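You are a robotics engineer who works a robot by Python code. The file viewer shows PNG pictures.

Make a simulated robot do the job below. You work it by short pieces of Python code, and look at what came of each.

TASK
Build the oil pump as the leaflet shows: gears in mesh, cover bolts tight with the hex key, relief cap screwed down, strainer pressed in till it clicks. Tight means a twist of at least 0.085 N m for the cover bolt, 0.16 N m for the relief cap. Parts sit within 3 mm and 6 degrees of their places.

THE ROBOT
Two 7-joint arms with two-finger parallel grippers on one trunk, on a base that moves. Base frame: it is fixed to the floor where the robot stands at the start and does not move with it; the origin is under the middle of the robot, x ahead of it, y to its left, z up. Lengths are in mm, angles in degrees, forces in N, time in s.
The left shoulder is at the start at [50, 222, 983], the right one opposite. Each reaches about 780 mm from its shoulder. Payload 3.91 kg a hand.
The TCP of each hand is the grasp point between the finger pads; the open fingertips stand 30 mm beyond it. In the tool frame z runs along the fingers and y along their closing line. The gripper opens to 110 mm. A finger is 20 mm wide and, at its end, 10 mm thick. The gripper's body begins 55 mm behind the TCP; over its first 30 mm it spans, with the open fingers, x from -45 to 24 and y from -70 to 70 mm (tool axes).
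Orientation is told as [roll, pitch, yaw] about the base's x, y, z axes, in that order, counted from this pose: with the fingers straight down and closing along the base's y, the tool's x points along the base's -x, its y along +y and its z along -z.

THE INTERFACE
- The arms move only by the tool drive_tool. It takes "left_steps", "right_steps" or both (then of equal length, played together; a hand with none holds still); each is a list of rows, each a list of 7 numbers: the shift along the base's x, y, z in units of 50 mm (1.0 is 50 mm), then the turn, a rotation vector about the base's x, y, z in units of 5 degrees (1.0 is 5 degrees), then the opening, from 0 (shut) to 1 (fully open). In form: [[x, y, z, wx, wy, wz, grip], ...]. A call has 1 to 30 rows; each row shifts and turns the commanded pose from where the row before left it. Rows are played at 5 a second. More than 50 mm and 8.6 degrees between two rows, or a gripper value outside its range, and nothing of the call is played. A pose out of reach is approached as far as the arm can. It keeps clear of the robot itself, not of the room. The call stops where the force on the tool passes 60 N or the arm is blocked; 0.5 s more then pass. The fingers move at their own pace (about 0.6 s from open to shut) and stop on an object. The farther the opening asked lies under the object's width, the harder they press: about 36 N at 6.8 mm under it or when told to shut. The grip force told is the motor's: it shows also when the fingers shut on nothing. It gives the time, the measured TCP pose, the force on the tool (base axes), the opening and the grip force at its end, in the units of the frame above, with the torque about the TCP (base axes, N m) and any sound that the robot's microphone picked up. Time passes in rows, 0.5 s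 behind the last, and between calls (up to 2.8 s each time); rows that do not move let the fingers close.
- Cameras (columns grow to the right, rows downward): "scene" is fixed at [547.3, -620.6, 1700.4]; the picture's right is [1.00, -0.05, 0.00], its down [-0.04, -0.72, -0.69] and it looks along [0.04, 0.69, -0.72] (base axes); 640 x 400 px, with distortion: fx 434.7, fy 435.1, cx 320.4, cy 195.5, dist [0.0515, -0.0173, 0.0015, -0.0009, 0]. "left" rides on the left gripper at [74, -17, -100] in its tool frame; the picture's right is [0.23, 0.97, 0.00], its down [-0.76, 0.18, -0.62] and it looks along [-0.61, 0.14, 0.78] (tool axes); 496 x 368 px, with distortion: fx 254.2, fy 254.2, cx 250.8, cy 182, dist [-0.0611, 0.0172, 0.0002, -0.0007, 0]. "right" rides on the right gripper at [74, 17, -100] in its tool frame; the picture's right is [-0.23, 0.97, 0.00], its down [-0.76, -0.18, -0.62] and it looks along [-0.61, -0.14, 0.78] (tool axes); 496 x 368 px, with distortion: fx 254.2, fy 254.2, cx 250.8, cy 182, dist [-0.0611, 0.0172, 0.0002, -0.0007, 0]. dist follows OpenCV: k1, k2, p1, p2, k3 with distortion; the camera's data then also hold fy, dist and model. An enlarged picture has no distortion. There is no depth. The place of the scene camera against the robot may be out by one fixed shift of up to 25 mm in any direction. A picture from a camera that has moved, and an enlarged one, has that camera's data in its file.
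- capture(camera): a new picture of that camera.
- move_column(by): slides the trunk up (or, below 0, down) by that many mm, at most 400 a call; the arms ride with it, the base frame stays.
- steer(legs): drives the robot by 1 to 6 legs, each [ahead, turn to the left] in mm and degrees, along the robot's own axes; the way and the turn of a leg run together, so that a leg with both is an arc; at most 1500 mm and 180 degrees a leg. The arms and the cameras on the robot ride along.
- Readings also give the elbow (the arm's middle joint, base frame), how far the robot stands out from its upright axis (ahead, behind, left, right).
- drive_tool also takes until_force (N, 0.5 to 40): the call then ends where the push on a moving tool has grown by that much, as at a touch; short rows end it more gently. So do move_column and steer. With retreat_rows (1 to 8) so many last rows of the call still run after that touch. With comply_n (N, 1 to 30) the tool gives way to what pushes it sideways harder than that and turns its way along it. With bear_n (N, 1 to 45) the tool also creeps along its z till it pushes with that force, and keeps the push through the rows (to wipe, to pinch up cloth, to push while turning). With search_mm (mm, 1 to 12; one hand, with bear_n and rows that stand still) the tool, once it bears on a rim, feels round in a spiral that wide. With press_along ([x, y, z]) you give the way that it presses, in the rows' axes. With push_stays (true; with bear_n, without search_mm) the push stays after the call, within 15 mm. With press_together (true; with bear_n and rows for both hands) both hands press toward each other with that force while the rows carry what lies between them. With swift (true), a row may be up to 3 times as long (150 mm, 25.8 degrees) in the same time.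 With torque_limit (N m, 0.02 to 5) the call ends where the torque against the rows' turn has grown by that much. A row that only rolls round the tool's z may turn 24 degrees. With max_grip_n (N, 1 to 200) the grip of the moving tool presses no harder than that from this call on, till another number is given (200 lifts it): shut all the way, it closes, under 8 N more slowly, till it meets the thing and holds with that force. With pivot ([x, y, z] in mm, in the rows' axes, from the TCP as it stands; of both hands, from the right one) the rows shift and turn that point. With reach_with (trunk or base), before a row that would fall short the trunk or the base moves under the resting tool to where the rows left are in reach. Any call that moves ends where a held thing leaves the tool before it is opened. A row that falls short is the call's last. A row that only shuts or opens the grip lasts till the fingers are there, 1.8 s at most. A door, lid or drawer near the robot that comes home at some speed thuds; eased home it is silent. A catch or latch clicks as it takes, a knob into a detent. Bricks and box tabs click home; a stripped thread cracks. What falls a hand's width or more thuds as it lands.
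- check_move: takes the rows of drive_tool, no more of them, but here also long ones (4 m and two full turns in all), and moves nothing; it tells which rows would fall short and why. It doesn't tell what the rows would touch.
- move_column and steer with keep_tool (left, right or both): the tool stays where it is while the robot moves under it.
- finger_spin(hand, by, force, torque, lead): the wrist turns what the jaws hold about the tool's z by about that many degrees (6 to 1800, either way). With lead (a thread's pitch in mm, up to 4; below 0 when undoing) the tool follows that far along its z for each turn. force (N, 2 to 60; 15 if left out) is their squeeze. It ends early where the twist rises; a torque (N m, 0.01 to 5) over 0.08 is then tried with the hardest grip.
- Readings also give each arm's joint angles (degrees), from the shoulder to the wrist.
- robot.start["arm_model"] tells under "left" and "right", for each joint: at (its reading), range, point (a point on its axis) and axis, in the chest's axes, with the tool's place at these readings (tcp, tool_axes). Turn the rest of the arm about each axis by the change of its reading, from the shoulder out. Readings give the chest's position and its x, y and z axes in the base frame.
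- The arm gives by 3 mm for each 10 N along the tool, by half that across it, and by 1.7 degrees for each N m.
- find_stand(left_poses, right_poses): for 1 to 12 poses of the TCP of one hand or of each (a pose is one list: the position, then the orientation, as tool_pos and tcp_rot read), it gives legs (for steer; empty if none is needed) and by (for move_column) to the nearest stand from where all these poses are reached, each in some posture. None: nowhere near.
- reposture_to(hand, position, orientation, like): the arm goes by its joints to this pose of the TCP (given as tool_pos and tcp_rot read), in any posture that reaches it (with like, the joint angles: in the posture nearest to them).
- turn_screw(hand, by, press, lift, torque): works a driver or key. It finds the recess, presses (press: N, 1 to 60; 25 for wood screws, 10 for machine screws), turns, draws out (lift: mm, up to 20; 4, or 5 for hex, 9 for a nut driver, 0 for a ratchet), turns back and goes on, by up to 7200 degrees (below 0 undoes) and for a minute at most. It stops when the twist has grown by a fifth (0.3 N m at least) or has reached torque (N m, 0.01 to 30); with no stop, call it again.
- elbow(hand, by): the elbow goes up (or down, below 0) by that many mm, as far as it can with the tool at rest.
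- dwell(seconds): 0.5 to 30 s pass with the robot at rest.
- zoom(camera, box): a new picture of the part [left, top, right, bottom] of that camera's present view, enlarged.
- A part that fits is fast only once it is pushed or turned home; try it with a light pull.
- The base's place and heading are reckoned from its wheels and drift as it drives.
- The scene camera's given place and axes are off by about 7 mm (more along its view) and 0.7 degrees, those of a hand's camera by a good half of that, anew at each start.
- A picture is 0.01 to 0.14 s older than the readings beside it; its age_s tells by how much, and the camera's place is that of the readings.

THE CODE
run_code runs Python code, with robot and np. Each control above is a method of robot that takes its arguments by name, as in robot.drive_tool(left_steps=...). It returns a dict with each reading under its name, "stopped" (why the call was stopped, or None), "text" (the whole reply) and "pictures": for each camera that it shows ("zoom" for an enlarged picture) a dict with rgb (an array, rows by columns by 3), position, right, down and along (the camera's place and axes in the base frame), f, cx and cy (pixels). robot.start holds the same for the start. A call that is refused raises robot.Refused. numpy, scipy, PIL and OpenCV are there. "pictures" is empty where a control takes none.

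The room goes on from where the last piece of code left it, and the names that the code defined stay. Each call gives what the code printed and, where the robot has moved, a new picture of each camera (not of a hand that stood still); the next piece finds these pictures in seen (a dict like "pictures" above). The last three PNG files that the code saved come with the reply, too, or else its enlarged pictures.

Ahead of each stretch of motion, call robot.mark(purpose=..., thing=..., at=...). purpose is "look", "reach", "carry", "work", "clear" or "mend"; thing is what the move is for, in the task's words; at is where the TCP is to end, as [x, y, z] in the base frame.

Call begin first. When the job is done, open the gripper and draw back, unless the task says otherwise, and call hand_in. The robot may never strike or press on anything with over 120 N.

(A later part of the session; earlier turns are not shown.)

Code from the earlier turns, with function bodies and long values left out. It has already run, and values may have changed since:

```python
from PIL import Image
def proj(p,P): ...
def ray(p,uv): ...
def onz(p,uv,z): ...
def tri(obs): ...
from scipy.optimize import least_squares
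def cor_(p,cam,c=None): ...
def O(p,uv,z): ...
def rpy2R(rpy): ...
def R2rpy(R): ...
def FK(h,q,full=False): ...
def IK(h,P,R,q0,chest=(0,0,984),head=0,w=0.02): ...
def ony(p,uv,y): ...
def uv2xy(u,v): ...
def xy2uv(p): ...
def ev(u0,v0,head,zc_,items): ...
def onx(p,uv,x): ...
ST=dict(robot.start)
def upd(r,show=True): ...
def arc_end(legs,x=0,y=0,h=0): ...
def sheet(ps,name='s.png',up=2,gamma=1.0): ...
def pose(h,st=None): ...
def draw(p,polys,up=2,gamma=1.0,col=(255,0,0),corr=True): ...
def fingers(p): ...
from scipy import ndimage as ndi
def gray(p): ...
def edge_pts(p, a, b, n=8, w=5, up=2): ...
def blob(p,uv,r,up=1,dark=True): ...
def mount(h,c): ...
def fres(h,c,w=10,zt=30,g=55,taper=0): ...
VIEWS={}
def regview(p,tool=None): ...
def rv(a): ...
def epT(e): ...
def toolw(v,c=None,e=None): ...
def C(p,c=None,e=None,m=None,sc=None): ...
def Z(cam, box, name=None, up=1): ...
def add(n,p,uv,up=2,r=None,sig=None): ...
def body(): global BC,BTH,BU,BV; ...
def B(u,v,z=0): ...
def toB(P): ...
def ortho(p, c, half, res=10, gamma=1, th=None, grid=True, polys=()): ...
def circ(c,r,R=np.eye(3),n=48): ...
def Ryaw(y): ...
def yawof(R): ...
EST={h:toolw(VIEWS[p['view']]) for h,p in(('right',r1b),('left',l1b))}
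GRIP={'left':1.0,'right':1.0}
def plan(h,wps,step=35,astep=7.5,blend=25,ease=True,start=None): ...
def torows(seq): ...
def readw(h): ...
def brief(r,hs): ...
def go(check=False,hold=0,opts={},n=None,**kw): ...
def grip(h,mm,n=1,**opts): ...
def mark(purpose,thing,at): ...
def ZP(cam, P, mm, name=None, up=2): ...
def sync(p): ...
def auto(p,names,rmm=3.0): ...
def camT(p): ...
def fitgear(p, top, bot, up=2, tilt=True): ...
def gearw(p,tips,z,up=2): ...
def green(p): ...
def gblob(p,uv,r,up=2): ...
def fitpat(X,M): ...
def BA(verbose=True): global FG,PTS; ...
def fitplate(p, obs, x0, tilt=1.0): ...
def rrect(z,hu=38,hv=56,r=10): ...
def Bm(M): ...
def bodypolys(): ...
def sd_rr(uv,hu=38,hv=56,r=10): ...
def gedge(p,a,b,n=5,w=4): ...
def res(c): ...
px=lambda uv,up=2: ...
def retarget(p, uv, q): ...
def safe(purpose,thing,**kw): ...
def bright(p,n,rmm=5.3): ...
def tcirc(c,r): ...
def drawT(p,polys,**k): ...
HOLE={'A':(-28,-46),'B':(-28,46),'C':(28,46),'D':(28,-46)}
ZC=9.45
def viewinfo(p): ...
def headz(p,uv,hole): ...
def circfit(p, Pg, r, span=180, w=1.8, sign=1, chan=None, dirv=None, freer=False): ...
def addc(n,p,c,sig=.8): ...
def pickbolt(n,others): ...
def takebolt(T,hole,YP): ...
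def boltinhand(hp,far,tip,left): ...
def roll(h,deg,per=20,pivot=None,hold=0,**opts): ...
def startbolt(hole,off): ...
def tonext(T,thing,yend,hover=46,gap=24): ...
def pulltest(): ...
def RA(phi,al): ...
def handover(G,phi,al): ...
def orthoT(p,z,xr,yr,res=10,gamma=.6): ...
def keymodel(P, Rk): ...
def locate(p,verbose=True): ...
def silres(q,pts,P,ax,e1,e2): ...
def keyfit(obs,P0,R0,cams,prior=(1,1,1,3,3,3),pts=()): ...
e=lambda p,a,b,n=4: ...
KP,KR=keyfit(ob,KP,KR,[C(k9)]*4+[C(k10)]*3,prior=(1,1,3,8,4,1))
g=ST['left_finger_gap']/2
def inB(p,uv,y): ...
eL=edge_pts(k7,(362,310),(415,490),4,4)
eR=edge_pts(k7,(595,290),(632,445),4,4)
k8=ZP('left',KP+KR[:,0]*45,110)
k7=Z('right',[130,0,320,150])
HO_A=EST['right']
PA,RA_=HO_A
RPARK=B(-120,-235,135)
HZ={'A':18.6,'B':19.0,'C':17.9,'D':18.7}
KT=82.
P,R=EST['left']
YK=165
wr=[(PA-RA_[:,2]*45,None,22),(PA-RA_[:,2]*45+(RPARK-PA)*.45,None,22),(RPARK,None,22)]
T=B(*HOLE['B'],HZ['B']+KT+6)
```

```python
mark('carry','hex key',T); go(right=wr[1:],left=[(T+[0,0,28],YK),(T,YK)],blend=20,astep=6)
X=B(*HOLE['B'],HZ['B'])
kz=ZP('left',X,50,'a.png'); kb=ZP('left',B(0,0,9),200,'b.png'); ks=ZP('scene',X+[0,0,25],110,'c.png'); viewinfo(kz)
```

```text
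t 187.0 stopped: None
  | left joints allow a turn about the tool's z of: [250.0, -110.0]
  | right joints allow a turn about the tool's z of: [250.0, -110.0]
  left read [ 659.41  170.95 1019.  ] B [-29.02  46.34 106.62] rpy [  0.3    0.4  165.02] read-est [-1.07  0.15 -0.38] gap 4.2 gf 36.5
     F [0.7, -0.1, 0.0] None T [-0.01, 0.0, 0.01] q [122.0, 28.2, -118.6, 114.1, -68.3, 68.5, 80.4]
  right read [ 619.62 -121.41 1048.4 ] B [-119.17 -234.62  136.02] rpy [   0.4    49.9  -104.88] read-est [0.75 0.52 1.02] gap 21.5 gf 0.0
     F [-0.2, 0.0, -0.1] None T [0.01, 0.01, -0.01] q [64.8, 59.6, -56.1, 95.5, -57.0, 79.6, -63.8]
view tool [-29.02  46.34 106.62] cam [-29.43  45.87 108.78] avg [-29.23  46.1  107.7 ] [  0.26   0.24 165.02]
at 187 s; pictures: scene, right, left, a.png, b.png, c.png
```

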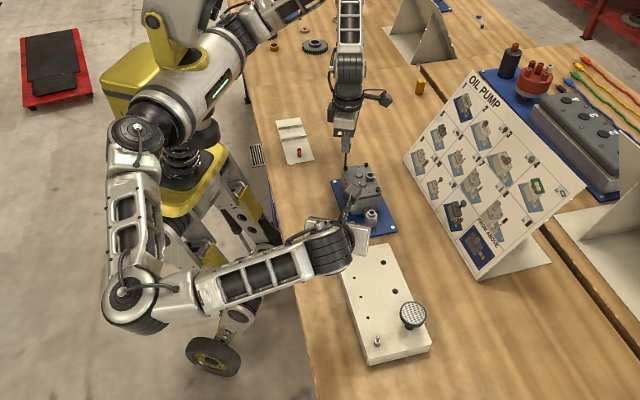

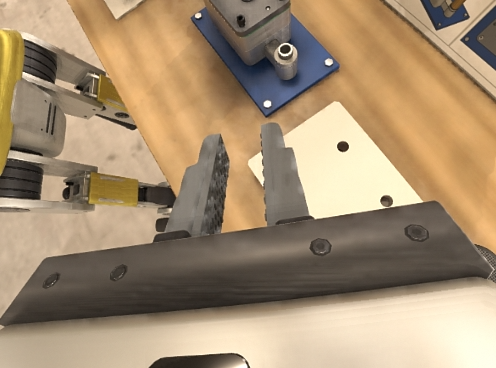

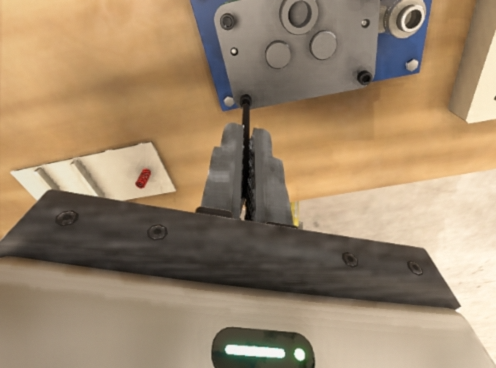

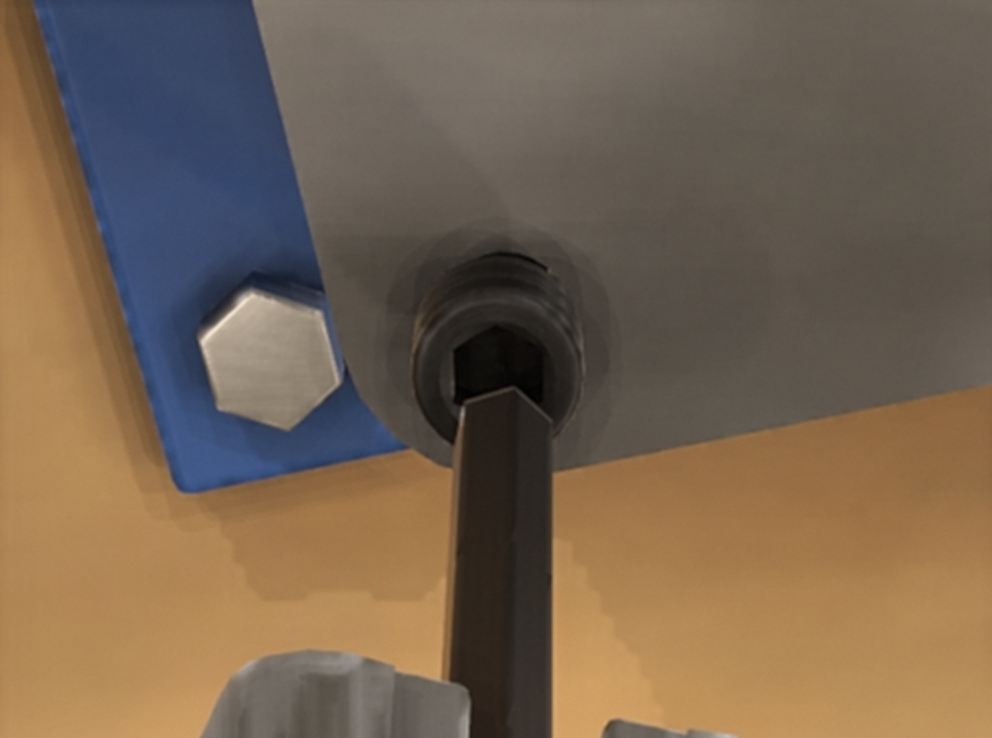

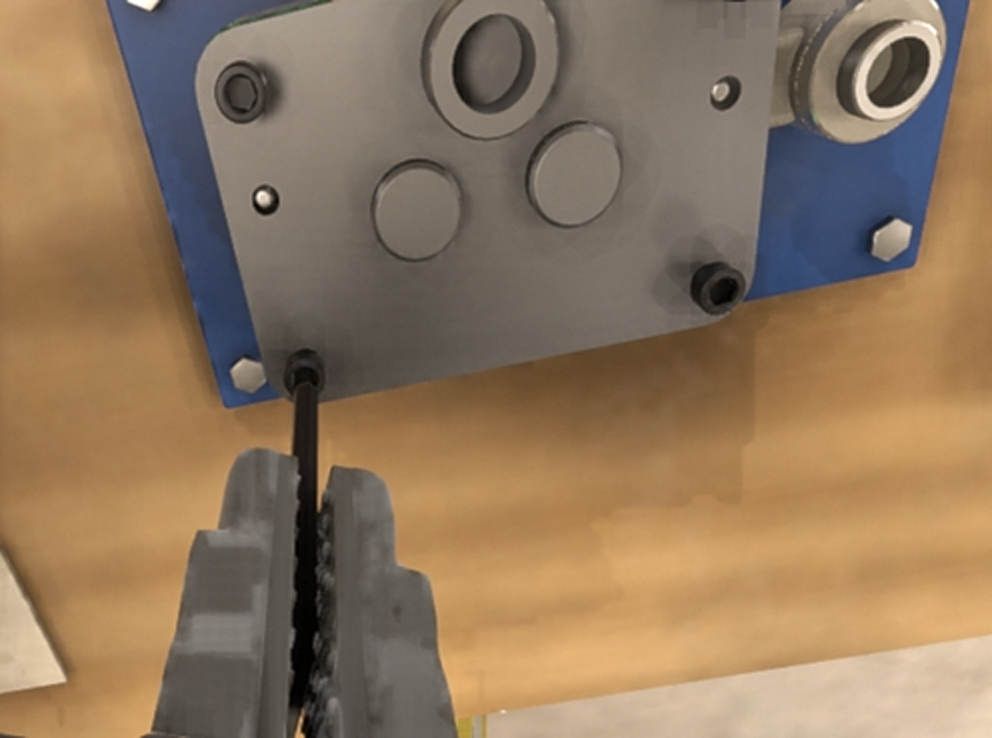

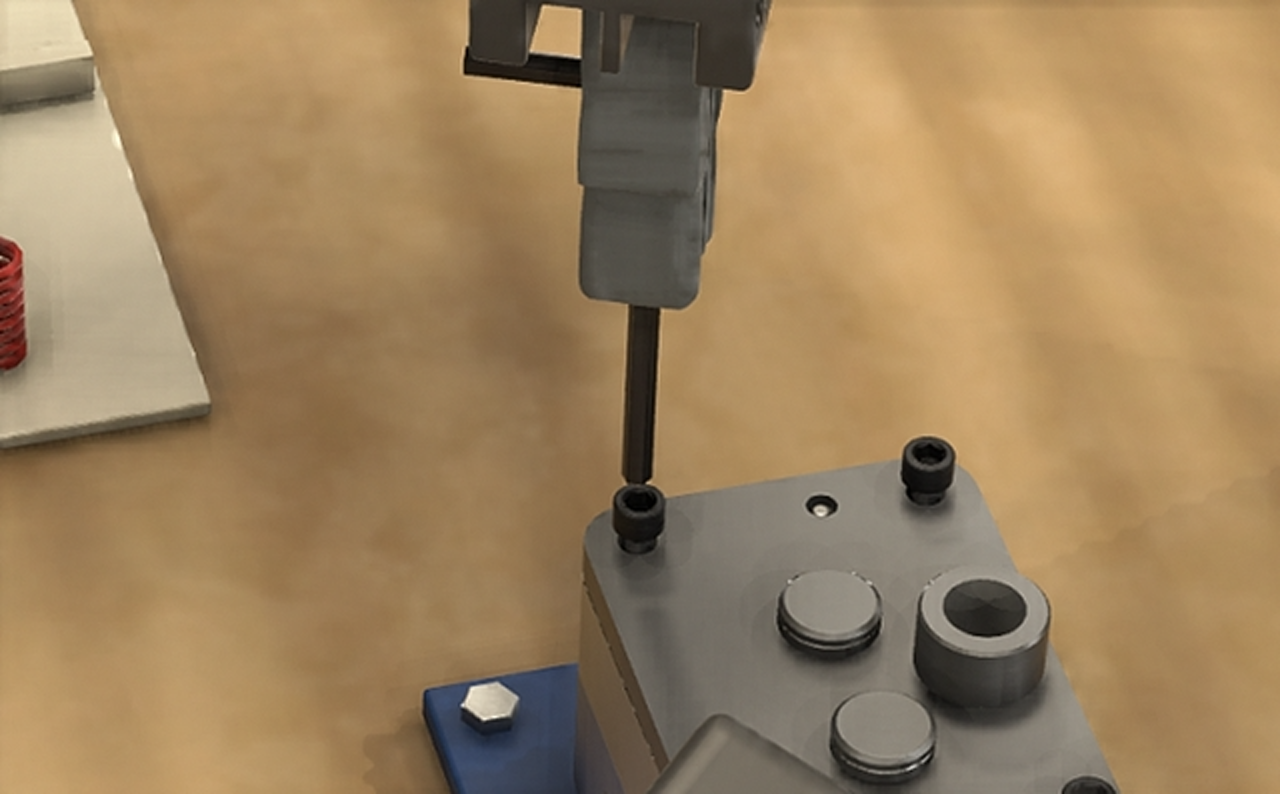

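```python
add('pbB',kz,(271,360),sig=2); add('dP',kb,(262,198)); add('dM',kb,(720,91)); add('boss',kb,(494,62)); add('rel',kb,(897,72)); add('pbA',kb,(891,240))
locate(kz); P,R=EST['left']
q=camT(kz); print('tip verts',[onz(q,px(u),82) for u in((513,387),(463,402),(553,423))])
X=headz(kz,(498,371),'B')
TIP=np.array([0,0,82.]); KRt=np.array([[0,0,1],[-1,0,0],[0,1,0.]]).T
Image.fromarray(draw(ks,keymodel(P+R@[0,0,-10],R@KRt)+[circ(B(-28,46,19),4.7)],up=3,gamma=.6)[500:1000,700:1250]).resize((1100,1000)).save('a.png')
Image.fromarray(ortho(kz,B(-28,46,19),8,50,gamma=.5,th=yawof(R)+180)).save('b.png')
```

```text
located B [-29.36  46.23 107.46] rpy [  0.27   0.28 165.04] vs est [-1.38 -0.01  0.46] c [-0.16  0.1  -0.24 -0.01 -0.03  0.01] res 1.1401547475287543
tip verts [array([ 2.76,  0.  , 82.  ]), array([ 1.31, -2.5 , 82.  ]), array([ 1.27,  2.61, 82.  ])]
head top [-28.06  45.75  18.89] above cover 9.443039221822847
at 187 s; pictures: a.png, b.png
```

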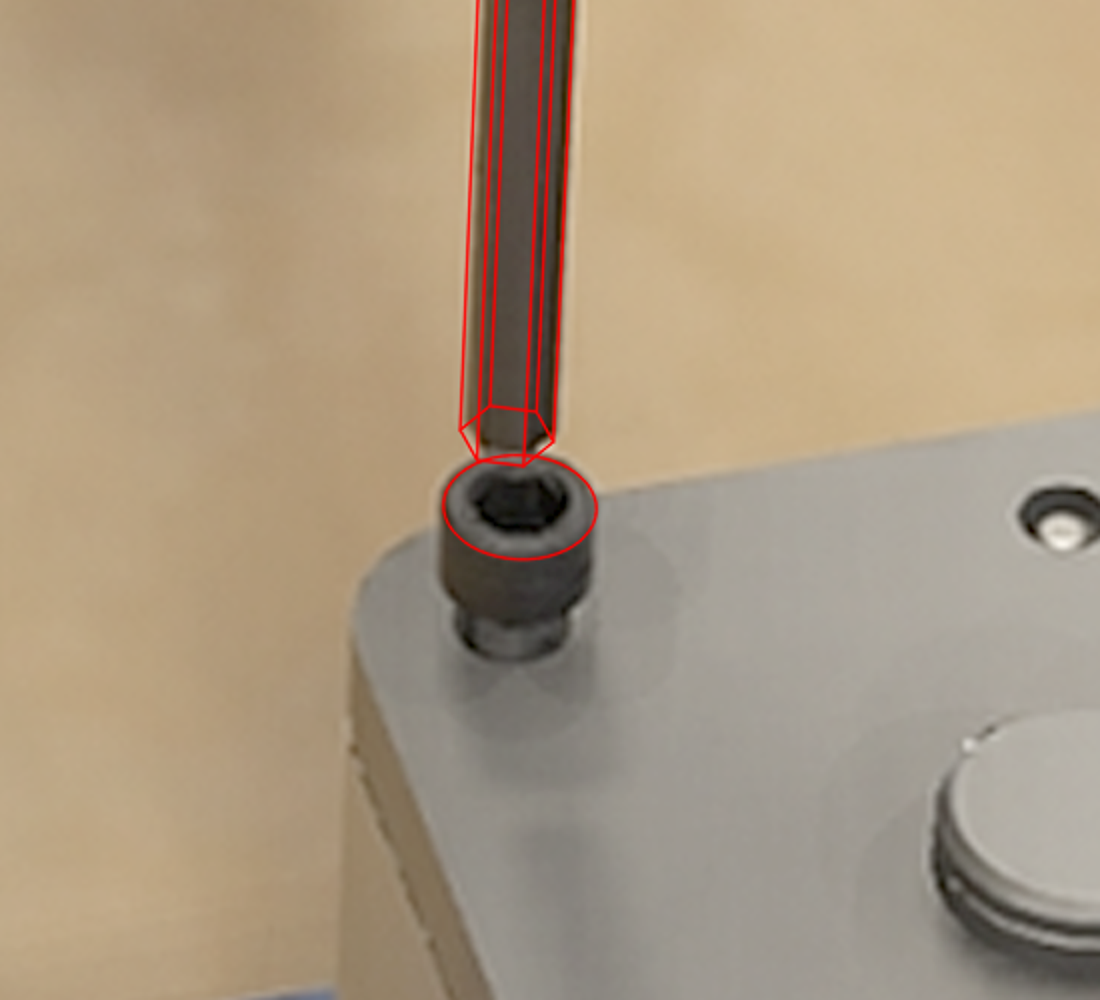

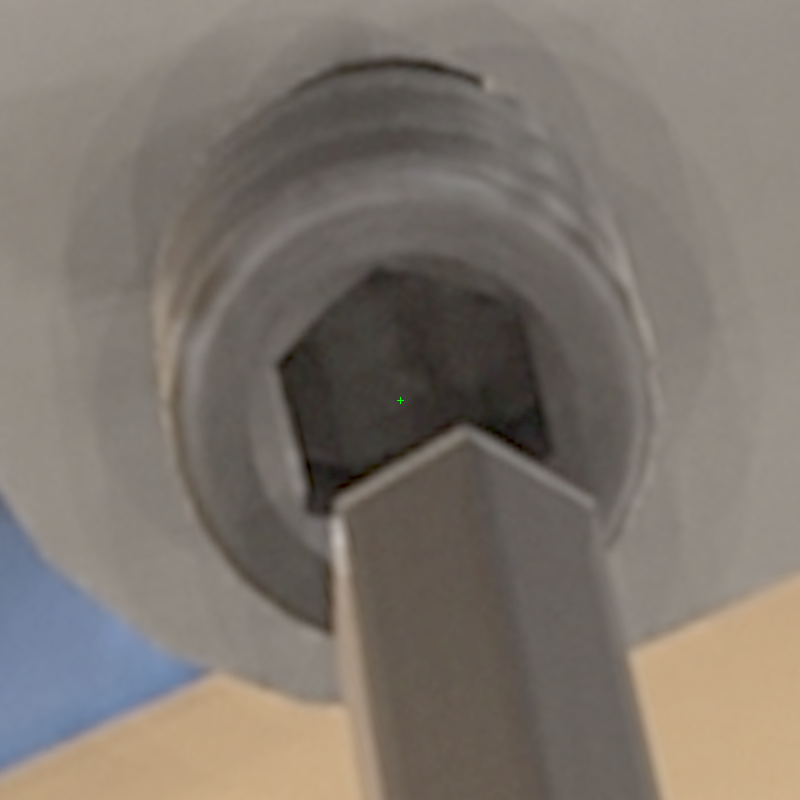

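```python
T=B(-28.0,45.9,19+82+4)
mark('work','cover bolt',T-[0,0,10]); go(left=[(T,177)],astep=7)
r=upd(robot.turn_screw(hand='left',by=1800,press=10,lift=5,torque=0.125),False); brief(r,['left']); EST['left']=readw('left')
kz=ZP('left',B(-28,46,17),50,'a.png'); ks=ZP('scene',B(-28,46,30),90,'c.png'); viewinfo(kz)
```

```text
t 188.0 stopped: None
  | left joints allow a turn about the tool's z of: [270.0, -100.0]
  left read [ 660.52  171.73 1016.6 ] B [-27.79  46.91 104.22] rpy [ -0.1   -0.1  176.72] read-est [ 0.03  1.03 -0.78] gap 4.2 gf 36.3
     F [-0.3, 1.2, 0.5] None T [0.01, 0.0, 0.0] q [123.0, 27.1, -120.8, 113.5, -67.1, 66.9, 91.0]
t 250.5 stopped: None
  | turned: 594.0
  left read [ 660.29  169.94 1012.8 ] B [-28.33  45.18 100.42] rpy [  0.5   -0.1  -55.78] read-est [-0.2  -0.76 -4.58] gap 4.2 gf 36.0
     F [0.0, -0.1, -0.5] None T [0.01, 0.03, 0.01] q [94.6, 33.2, -89.6, 113.8, -85.7, 91.5, -134.4]
view tool [-28.33  45.18 100.42] cam [-29.02  45.07 102.43] avg [-28.68  45.13 101.42] [  0.62  -0.09 -55.65]
at 251 s; pictures: scene, left, a.png, c.png
```

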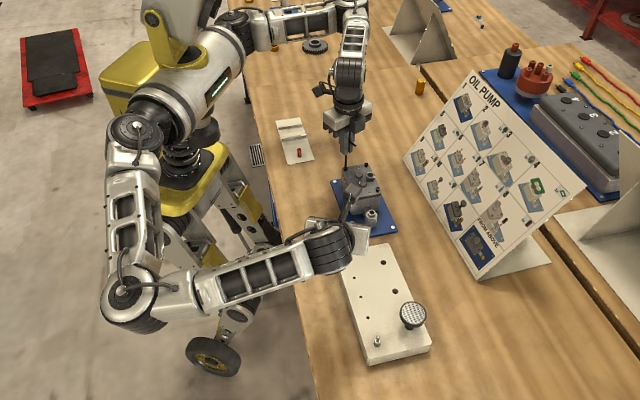

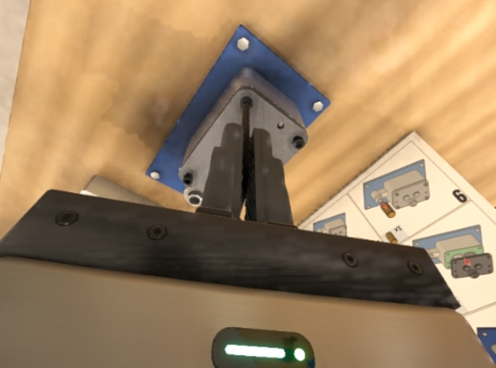

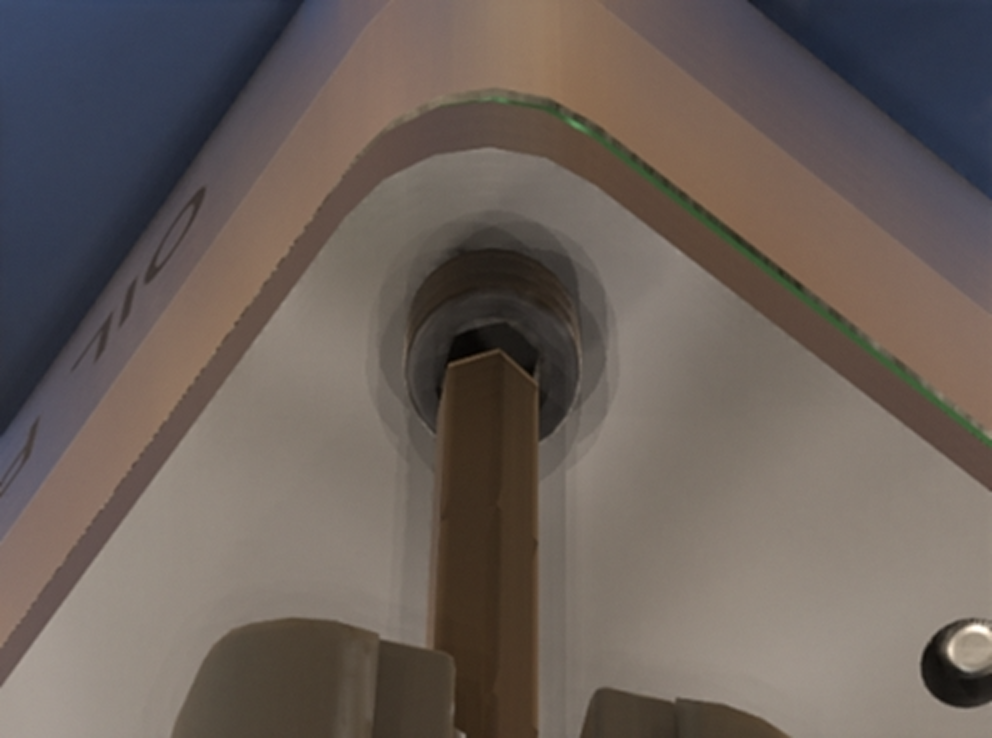

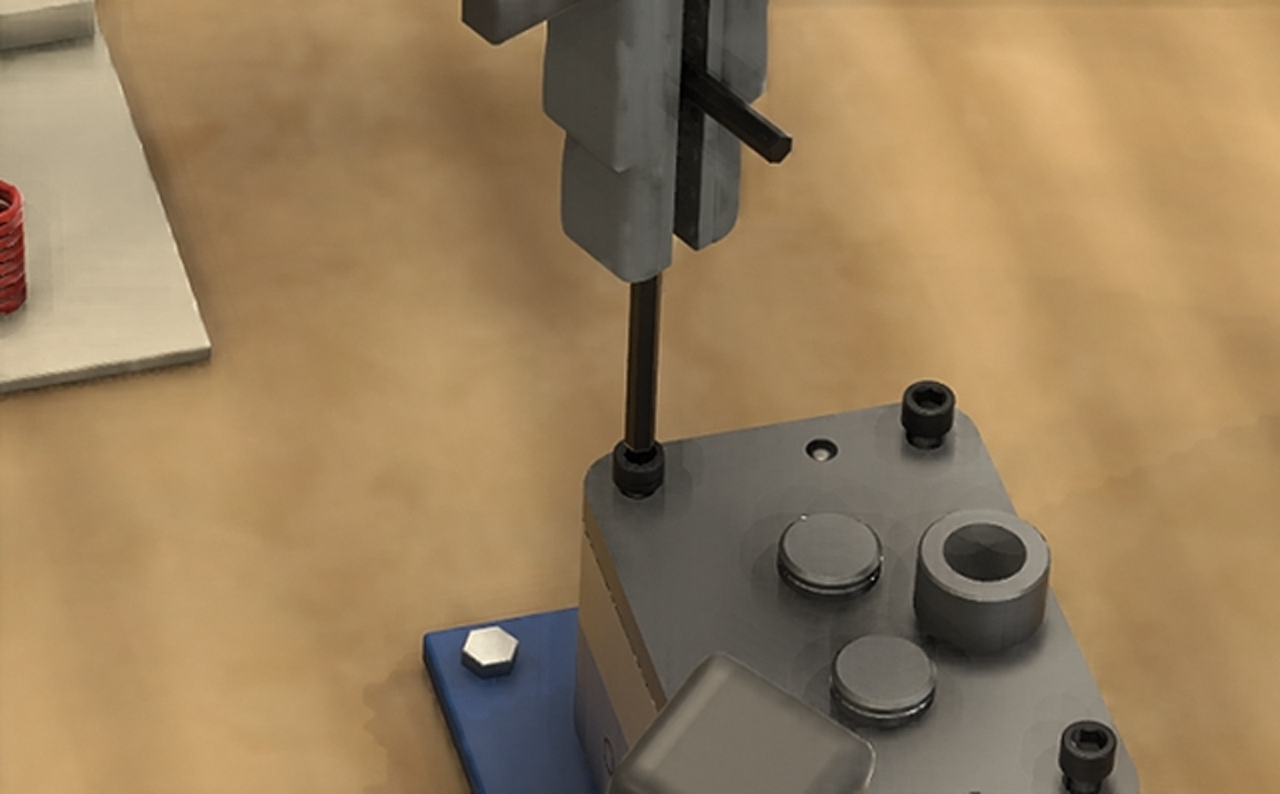

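```python
def headfit(p,hole,ztop,show=True):
    v=VIEWS[p['view']]; g=ndi.gaussian_filter(gray(p),1.2); X0=B(*HOLE[hole],ztop); q=C(p); c=X0.copy(); w=1.8
    d=X0-q['position']; a0=np.arctan2(d[1],d[0])
    S=[(a,4.95,-.6) for a in np.r_[np.linspace(-95,-50,8),np.linspace(50,95,8)]]+[(a,5.,-5.7) for a in np.linspace(110,250,22)]
    for it in range(3):
        pts=[];s=np.linspace(-w,w,61)
        for a,r_,dz in S:
            a=a0+np.radians(a); X=c+(r_+s)[:,None]*[np.cos(a),np.sin(a),0]+[0,0,dz]; uv=proj(q,X)
            pr=np.log(8+ndi.map_coordinates(g,[uv[:,1],uv[:,0]],order=1,mode='nearest')); pts.append(X[np.argmax(np.gradient(pr))])
        pts=np.array(pts); rr=np.array([x[1] for x in S])
        f=least_squares(lambda x: np.linalg.norm(pts[:,:2]-x,axis=1)-rr,c[:2],loss='cauchy',f_scale=.12); c[:2]=f.x; w=max(w*.55,.5)
    P,R=toolw(v); tip=P+R@[-.1,0,82]
    print('head',toB(c),'tip',toB(tip),'tip-head',toB(tip)-toB(c),'mad',round(float(np.median(np.abs(f.fun))),3),'rpy',R2rpy(R))
    if show: Image.fromarray(draw(p,[circ(c-[0,0,.6],4.95),circ(c-[0,0,5.7],5)],up=1,gamma=.6)).save('a.png')
    return c,float(np.median(np.abs(f.fun)))
def rollback(deg,dz=0):
    P,R=EST['left']; y=yawof(R); n=int(np.ceil(deg/100)); tip=P+R@[0,0,82]
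    go(left=[(tip+[0,0,82+dz],y+deg*(i+1)/n) for i in range(n)],astep=22,blend=0,opts=dict(swift=True))
TURN={'A':312,'B':323+594,'C':540,'D':322}
def ztop(hole): return ZC+6+max(0,4.15-TURN[hole]/360)
c,m=headfit(kz,'B',ztop('B')); sync(kz)
mark('work','cover bolt',EST['left'][0]); rollback(298,1.0)
kz=ZP('left',B(-28,46,17),45); c,m=headfit(kz,'B',ztop('B'))
```

```text
head [-27.82  45.87  17.05] tip [-27.77  45.28  19.43] tip-head [ 0.05 -0.59  2.38] mad 0.079 rpy [  0.62  -0.09 -55.65]
t 254.0 stopped: None
  | left joints allow a turn about the tool's z of: [330.0, -10.0]
  left read [ 659.62  171.45 1014.3 ] B [-28.73  46.79 101.92] rpy [  -0.3    -0.1  -117.48] read-est [-1.15  1.23 -0.51] gap 4.2 gf 36.0
     F [-0.5, -0.3, 0.0] None T [0.0, 0.04, -0.01] q [103.5, 33.1, -99.6, 113.4, -80.1, 83.6, 162.0]
head [-29.06  45.16  17.05] tip [-29.22  46.03  20.87] tip-head [-0.16  0.86  3.82] mad 0.064 rpy [  -0.32   -0.08 -117.38]
at 254 s; pictures: scene, left, a.png
```

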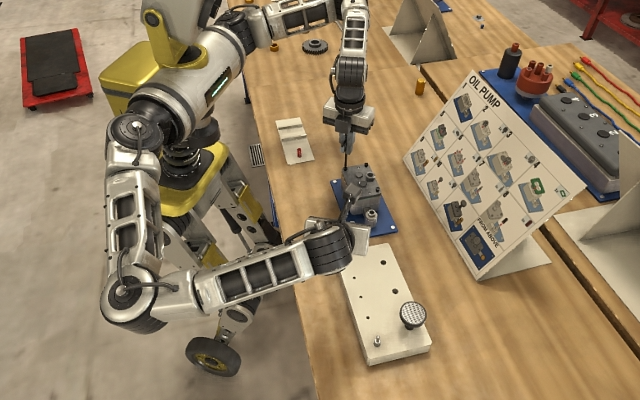

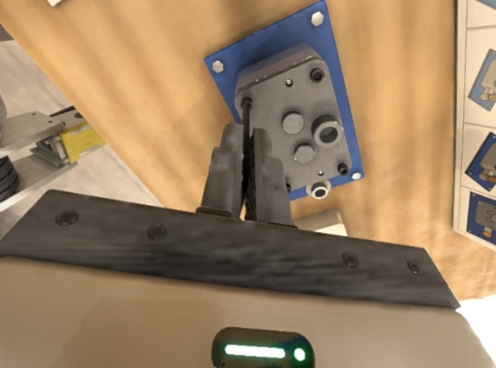

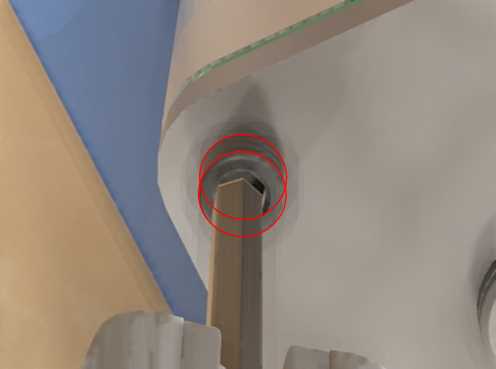

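```python
def insert(p,c):
    sync(p); P,R=EST['left']; tip=P+R@[-.1,0,82]; d=c-tip; z0=readw('left')[0][2]
    h=-d[2]
    r=go(left=[(P+[d[0],d[1],-max(h-1.2,.3)],),(P+[d[0],d[1],-h-5.5],)],step=2.2,blend=0,ease=False,opts=dict(until_force=4))
    dep=z0-readw('left')[0][2]-h; print('depth in socket',round(dep,2)); return dep
def stroke(hole,deg,per=20,tl=.09):
    y0=ST['left_joint angles'][6]; r=roll('left',deg,per=per,bear_n=6,torque_limit=tl)
    d=y0-ST['left_joint angles'][6]; TURN[hole]+=d; print('turned',round(d),'total',round(TURN[hole])); return r
dep=insert(kz,c)
if dep>1.8: r=stroke('B',300)
kz=ZP('left',B(-28,46,17),45,'a.png',1)
```

```text
t 255.8 stopped: stopped in row 5 (left hand): the force on the tool changed by as much as was asked; the commanded pose now lies on the row's line, as far along as the tool got
  | left joints allow a turn about the tool's z of: [330.0, -10.0]
  | stopped in row 5 (left hand): the force on the tool changed by as much as was asked; the commanded pose now lies on the row's line, as far along as the tool got
  left read [ 660.12  171.34 1007.8 ] B [-28.26  46.6   95.42] rpy [  -0.3     0.   -117.58] read-est [0.03 1.57 1.87] gap 4.2 gf 36.2
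     F [0.4, -0.4, -0.3] None T [0.0, -0.03, 0.02] q [102.7, 32.8, -100.1, 113.4, -81.1, 83.0, 162.1]
  est reset left
depth in socket 2.68
t 259.2 stopped: None
  | left joints allow a turn about the tool's z of: [30.0, -310.0]
  left read [ 659.71  171.05 1005.7 ] B [-28.71  46.38  93.32] rpy [ -0.2    0.3  -57.48] read-est [-0.41 -0.29 -2.1 ] gap 4.2 gf 35.7
     F [0.1, 0.0, 6.9] None T [0.01, -0.04, 0.02] q [91.2, 33.4, -87.3, 113.3, -87.5, 92.9, -136.8]
turned 299 total 1216
at 259 s; pictures: scene, left, a.png
```

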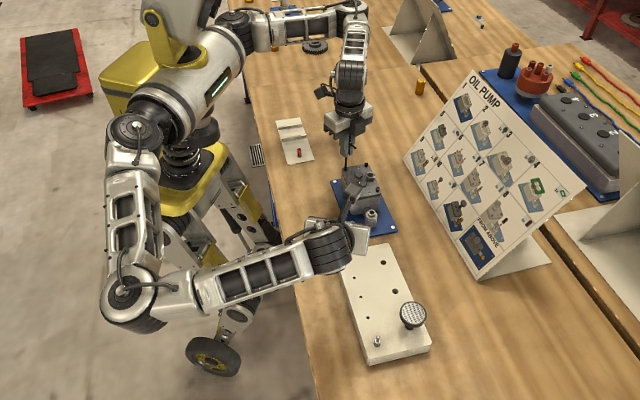

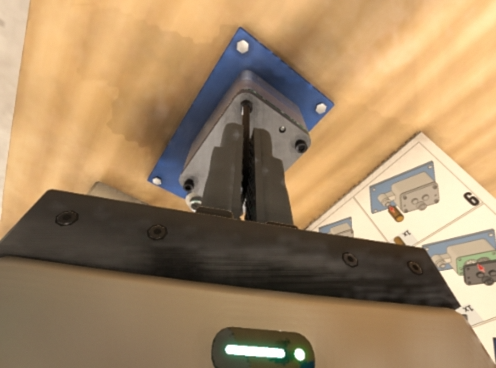

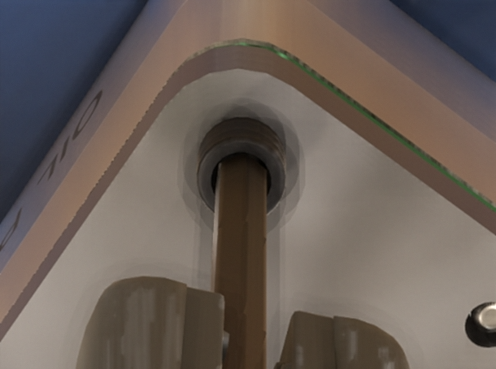

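```python
def liftback(hole,deg=300):
    P,R=EST['left']; go(left=[(P+[0,0,7.8],)],step=5,ease=False)
    EST['left']=(EST['left'][0]-[0,0,1.8],EST['left'][1])
    rollback(deg,0.3)
    kz=ZP('left',B(*HOLE[hole],17),45); c,m=headfit(kz,hole,ztop(hole)); assert m<.2 and np.linalg.norm((c-B(*HOLE[hole]))[:2])<2.2
    return kz,c
kz,c=liftback('B'); dep=insert(kz,c); assert dep>1.8
r=stroke('B',120,per=15)
if not r['stopped']: r=stroke('B',175,per=6,tl=.115)
kz=ZP('left',B(-28,46,17),45,'b.png',1)
```

```text
t 259.9 stopped: None
  | left joints allow a turn about the tool's z of: [30.0, -310.0]
  left read [ 661.    170.53 1011.7 ] B [-27.53  45.64  99.32] rpy [ -0.2    0.3  -57.48] read-est [ 1.29 -0.52 -1.8 ] gap 4.2 gf 35.9
     F [-0.4, 0.7, 0.1] None T [0.02, -0.01, -0.01] q [91.7, 33.3, -86.8, 113.3, -86.8, 93.4, -136.7]
t 263.3 stopped: None
  | left joints allow a turn about the tool's z of: [330.0, -10.0]
  left read [ 660.61  170.93 1011.8 ] B [-27.84  46.11  99.42] rpy [   0.1     0.   -117.48] read-est [ 1.37 -0.32 -0.2 ] gap 4.2 gf 35.9
     F [0.5, 0.4, 0.1] None T [-0.02, -0.05, 0.0] q [97.4, 33.5, -93.2, 113.8, -84.2, 88.2, 163.1]
head [-28.91  45.49  16.22] tip [-29.15  44.76  17.81] tip-head [-0.24 -0.73  1.59] mad 0.092 rpy [   0.15   -0.19 -117.53]
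t 264.3 stopped: None
  | left joints allow a turn about the tool's z of: [330.0, -10.0]
  left read [ 659.91  171.04 1006.9 ] B [-28.51  46.34  94.52] rpy [   0.2    -0.2  -117.68] read-est [0.26 0.48 1.8 ] gap 4.2 gf 35.6
     F [0.4, 0.3, 3.3] None T [0.01, 0.01, 0.03] q [96.7, 33.7, -93.6, 114.0, -85.0, 87.7, 163.0]
depth in socket 3.31
t 266.4 stopped: None
  | left joints allow a turn about the tool's z of: [210.0, -130.0]
  left read [ 659.81  171.05 1006.6 ] B [-28.61  46.36  94.22] rpy [ -0.2    0.2  122.52] read-est [0.16 0.49 1.5 ] gap 4.2 gf 36.3
     F [-1.4, 0.1, 6.8] None T [0.03, 0.13, 0.0] q [93.0, 33.7, -89.5, 114.0, -87.1, 90.9, 43.7]
turned 119 total 1335
t 272.8 stopped: None
  | left joints allow a turn about the tool's z of: [40.0, -300.0]
  left read [ 660.    170.54 1004.8 ] B [-28.51  45.83  92.42] rpy [  0.1    0.1  -52.18] read-est [ 0.19 -0.5  -1.8 ] gap 4.2 gf 35.5
     F [-0.8, 0.0, 4.3] None T [-0.03, 0.08, 0.03] q [89.5, 33.4, -85.6, 113.6, -88.7, 94.1, -131.2]
turned 175 total 1510
at 273 s; pictures: scene, left, a.png, b.png
```

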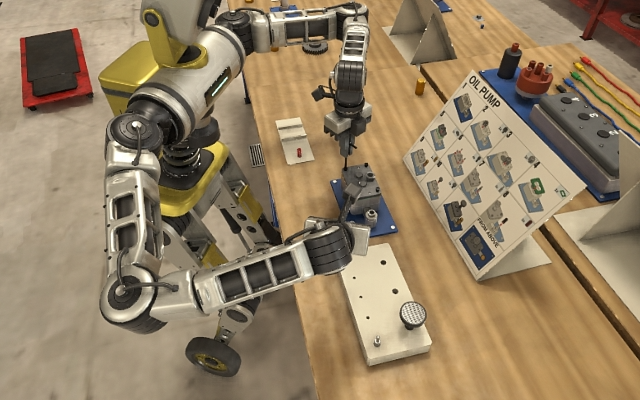

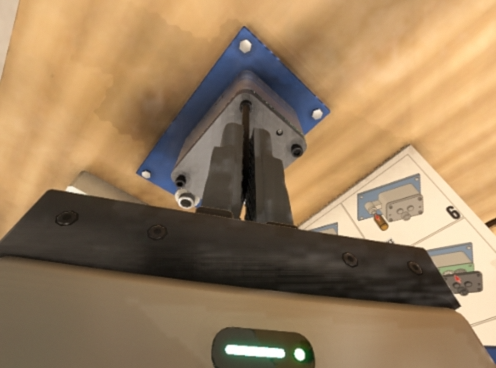

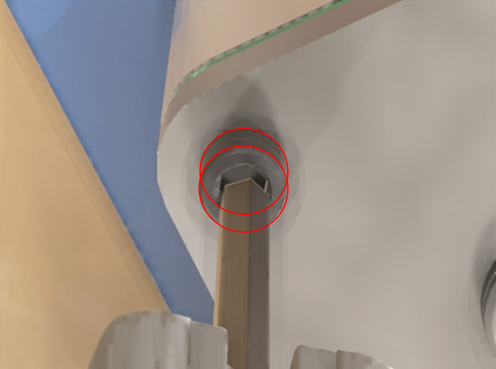

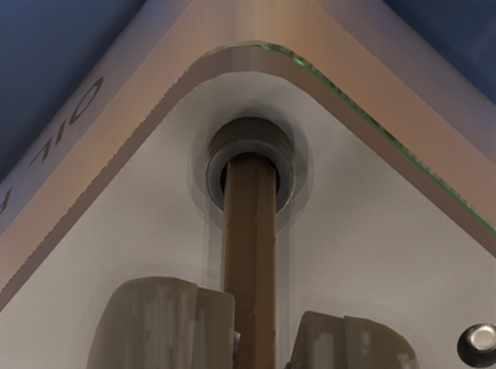

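```python
ks=ZP('scene',B(0,46,14),60)
im=draw(ks,[circ(B(-28,46,ZC),5)[24:],circ(B(28,46,ZC),5)[24:]],up=4,gamma=.6); im0=draw(ks,[],up=4,gamma=.6); uv=(proj(C(ks),B(-28,46,13))[0]*4).astype(int)
Image.fromarray(np.hstack([i[uv[1]-130:uv[1]+130,uv[0]-150:uv[0]+150] for i in(im0,im)])).resize((1200,520),Image.BICUBIC).save('a.png')
```

```text
at 273 s; pictures: a.png
```

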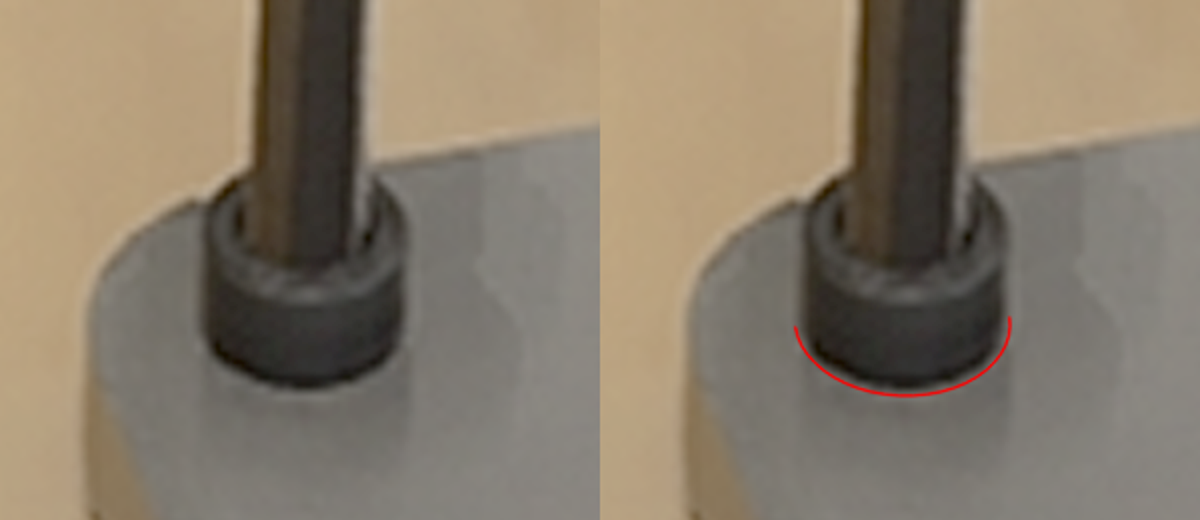

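```python
def ztop(hole): return ZC+6+max(0,4.3-TURN[hole]/360)
kz,c=liftback('B',240); dep=insert(kz,c); assert dep>1.8
r=stroke('B',170,per=6,tl=.115)
r=upd(robot.dwell(seconds=.5),False); brief(r,['left'])
```

```text
t 273.5 stopped: None
  | left joints allow a turn about the tool's z of: [40.0, -300.0]
  left read [ 660.91  170.93 1011.  ] B [-27.55  46.05  98.62] rpy [  0.2    0.   -52.08] read-est [ 0.91  0.38 -1.6 ] gap 4.2 gf 36.0
     F [-0.2, -0.2, -0.8] None T [0.0, 0.02, -0.02] q [90.0, 33.2, -85.2, 113.4, -88.2, 94.7, -131.2]
t 276.6 stopped: None
  | left joints allow a turn about the tool's z of: [280.0, -60.0]
  left read [ 659.82  171.35 1011.  ] B [-28.55  46.65  98.62] rpy [   0.3    -0.1  -172.48] read-est [-0.21  0.6  -0.1 ] gap 4.2 gf 35.8
     F [-0.9, 0.1, -0.4] None T [0.0, -0.03, -0.01] q [92.1, 34.0, -87.5, 114.0, -86.9, 92.3, 108.3]
head [-29.42  45.67  15.56] tip [-29.13  46.28  18.01] tip-head [0.29 0.6  2.46] mad 0.045 rpy [   0.38   -0.13 -172.26]
t 278.1 stopped: stopped in row 4 (left hand): the force on the tool changed by as much as was asked; the commanded pose now lies on the row's line, as far along as the tool got
  | left joints allow a turn about the tool's z of: [280.0, -60.0]
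  | stopped in row 4 (left hand): the force on the tool changed by as much as was asked; the commanded pose now lies on the row's line, as far along as the tool got
  left read [ 659.82  171.75 1005.2 ] B [-28.48  47.05  92.82] rpy [   0.4    -0.1  -172.68] read-est [0.48 0.94 0.77] gap 4.2 gf 36.5
     F [1.1, 0.0, 0.3] None T [0.02, -0.03, 0.02] q [91.4, 33.9, -88.0, 114.0, -87.8, 91.8, 108.3]
  est reset left
depth in socket 3.34
t 283.8 stopped: stopped in row 23 (left hand): the torque grew by the amount asked; the commanded pose is now the measured one
  | left joints allow a turn about the tool's z of: [150.0, -190.0]
  | stopped in row 23 (left hand): the torque grew by the amount asked; the commanded pose is now the measured one
  left read [ 659.62  171.75 1004.8 ] B [-28.67  47.08  92.42] rpy [-0.6   0.2  57.72] read-est [-0.2  0.  -0.4] gap 4.2 gf 36.0
     F [0.5, -0.1, 0.4] None T [0.0, -0.01, 0.03] q [89.2, 33.8, -85.5, 114.3, -89.3, 93.6, -21.1]
turned 129 total 1640
t 284.3 stopped: None
  left read [ 659.62  171.85 1004.8 ] B [-28.65  47.18  92.42] rpy [-0.6   0.2  57.72] read-est [0.  0.1 0. ] gap 4.2 gf 36.5
     F [0.9, 0.3, 0.7] [-0.04, -0.11, 0.31] T [-0.02, 0.0, 0.01] q [89.2, 33.8, -85.5, 114.3, -89.3, 93.6, -21.1]
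at 284 s; pictures: scene, left, a.png
```

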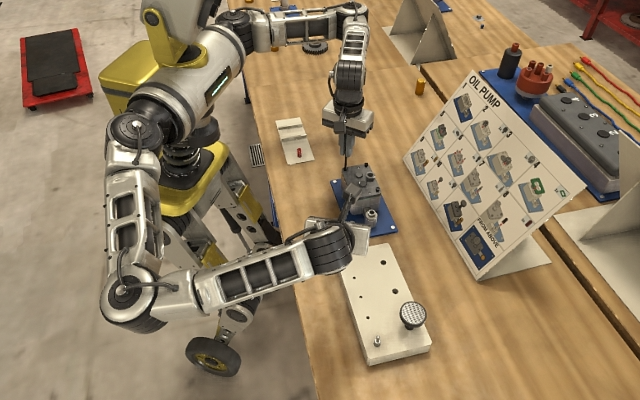

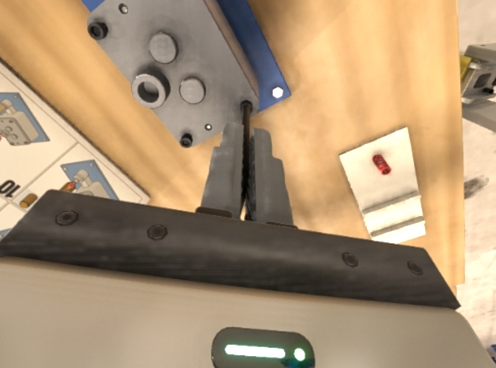

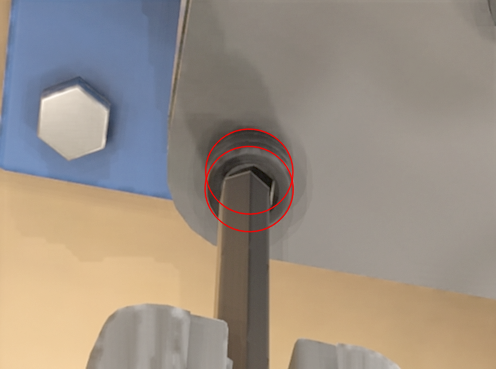

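```python
def meantq(h,n=5):
    a=[ST[h+'_torque'][2]]
    for i in range(n): r=upd(robot.dwell(seconds=.5),False); a.append(ST[h+'_torque'][2])
    print('torque',a,'mean',round(np.mean(a),3),'j7',ST[h+'_joint angles'][6]); return np.mean(a)
def nudge(h,deg):
    P,R=pose(h); r=upd(robot.drive_tool(**{h+'_steps':[[0,0,0]+[float(a) for a in R[:,2]*deg/5]+[GRIP[h]]]}),False)
    for l in r['text'].split('\n'):
        if not l.startswith(('time','left','right','trunk','robot x','stands','chest')): print('  |',l)
    EST[h]=readw(h)
nudge('left',2); t=meantq('left')
if t<.1: nudge('left',2); t=meantq('left')
```

```text
torque [0.16, 0.12, 0.13, 0.06, 0.06, 0.07] mean 0.1 j7 -23.0
at 288 s; pictures: scene
```

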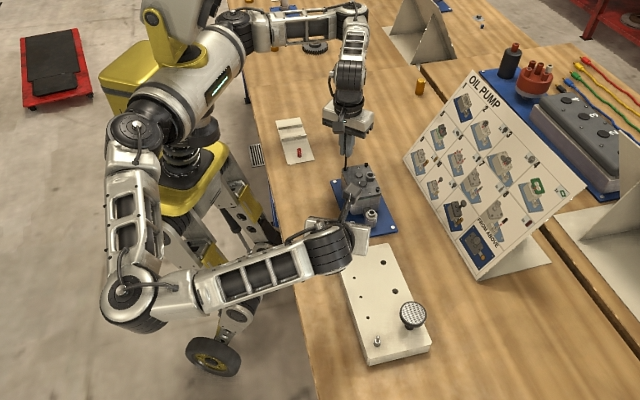

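```python
def sock(cam,hole,z):
    p=ZP(cam,B(*HOLE[hole],z),40); return p,ortho(p,B(*HOLE[hole],z),6.5,35,gamma=.45,th=0,grid=False)
pD,iD=sock('left','D',18.7); pC,iC=sock('left','C',18.0); pA,iA=sock('right','A',18.6)
Image.fromarray(np.hstack([iD,iC,iA])).save('a.png')
```

```text
at 288 s; pictures: a.png
```

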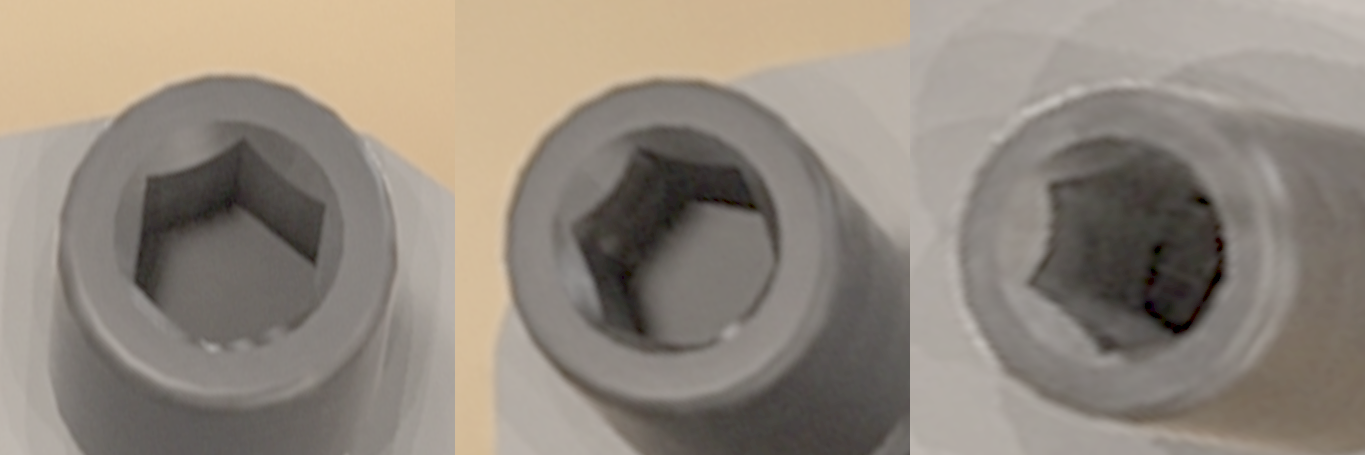

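```python
SOCK={'D':-8,'C':20,'A':-13}
def ztop(hole): return ZC+6+max(0,4.25-TURN[hole]/360)
def tobolt(hole):
    P,R=EST['left']; q0=np.array(ST['left_joint angles']); y0=yawof(R); T=B(*HOLE[hole],ztop(hole)+82+3)
    q,_=IK('left',T,R,q0,ST['chest position'],-19.7,w=0)
    y1=y0+(166-q[6]); y1=SOCK[hole]+60*np.floor((y1-SOCK[hole])/60); print('yaw',y0,y1,'j7',q[6]+y1-y0)
    mark('clear','cover bolt',P+[0,0,9]); go(left=[(P+[0,0,9],)],step=5,ease=False); P=P+[0,0,9]
    ys=np.linspace(y0,y1,5); zz=BC[2]+82+32
    wl=[(np.r_[P[:2]*.97+T[:2]*.03,zz],ys[1]),(np.r_[(P[:2]+T[:2])/2,zz+3],ys[2]),(np.r_[P[:2]*.03+T[:2]*.97,zz],ys[3]),(T,y1)]
    safe('carry','hex key',left=wl,astep=18,step=25,blend=10,opts=dict(swift=True))
    kz=ZP('left',B(*HOLE[hole],17),45); c,m=headfit(kz,hole,ztop(hole)); return kz,c
_brief=brief
def brief(r,hs):
    msg=[l for l in r['text'].split('\n') if not l.startswith(('time','left','right','trunk','robot x','stands','chest','stopped in'))]
    for h in hs:
        P,R=readw(h); print('t',r.get('time'),h[0],'B',np.round(toB(P),1),'rpy',np.round(R2rpy(R),1),'gap',ST[h+'_finger_gap'],'F',ST[h+'_wrist_force'],'Tz',ST[h+'_torque'][2],'j7',ST[h+'_joint angles'][6],(r['stopped'] or '')[:75],msg or '')
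kz,c=tobolt('D')
```

```text
yaw 56.22345488471474 232.0 j7 138.77806090814357
t 289.1 l B [-29.1  46.7  99.3] rpy [-0.5  0.3 55.8] gap 4.2 F [0.4, 0.3, -0.4] Tz 0.01 j7 -23.0  
t 292.3 l B [ 27.9 -47.3 104.6] rpy [   0.1   -0.1 -128.4] gap 4.2 F [0.1, 0.3, -0.8] Tz 0.0 j7 138.6  
head [ 27.38 -46.92  18.81] tip [ 27.9  -47.72  23.48] tip-head [ 0.52 -0.79  4.67] mad 0.11 rpy [   0.07   -0.15 -128.26]
at 292 s; pictures: scene, left, a.png
```

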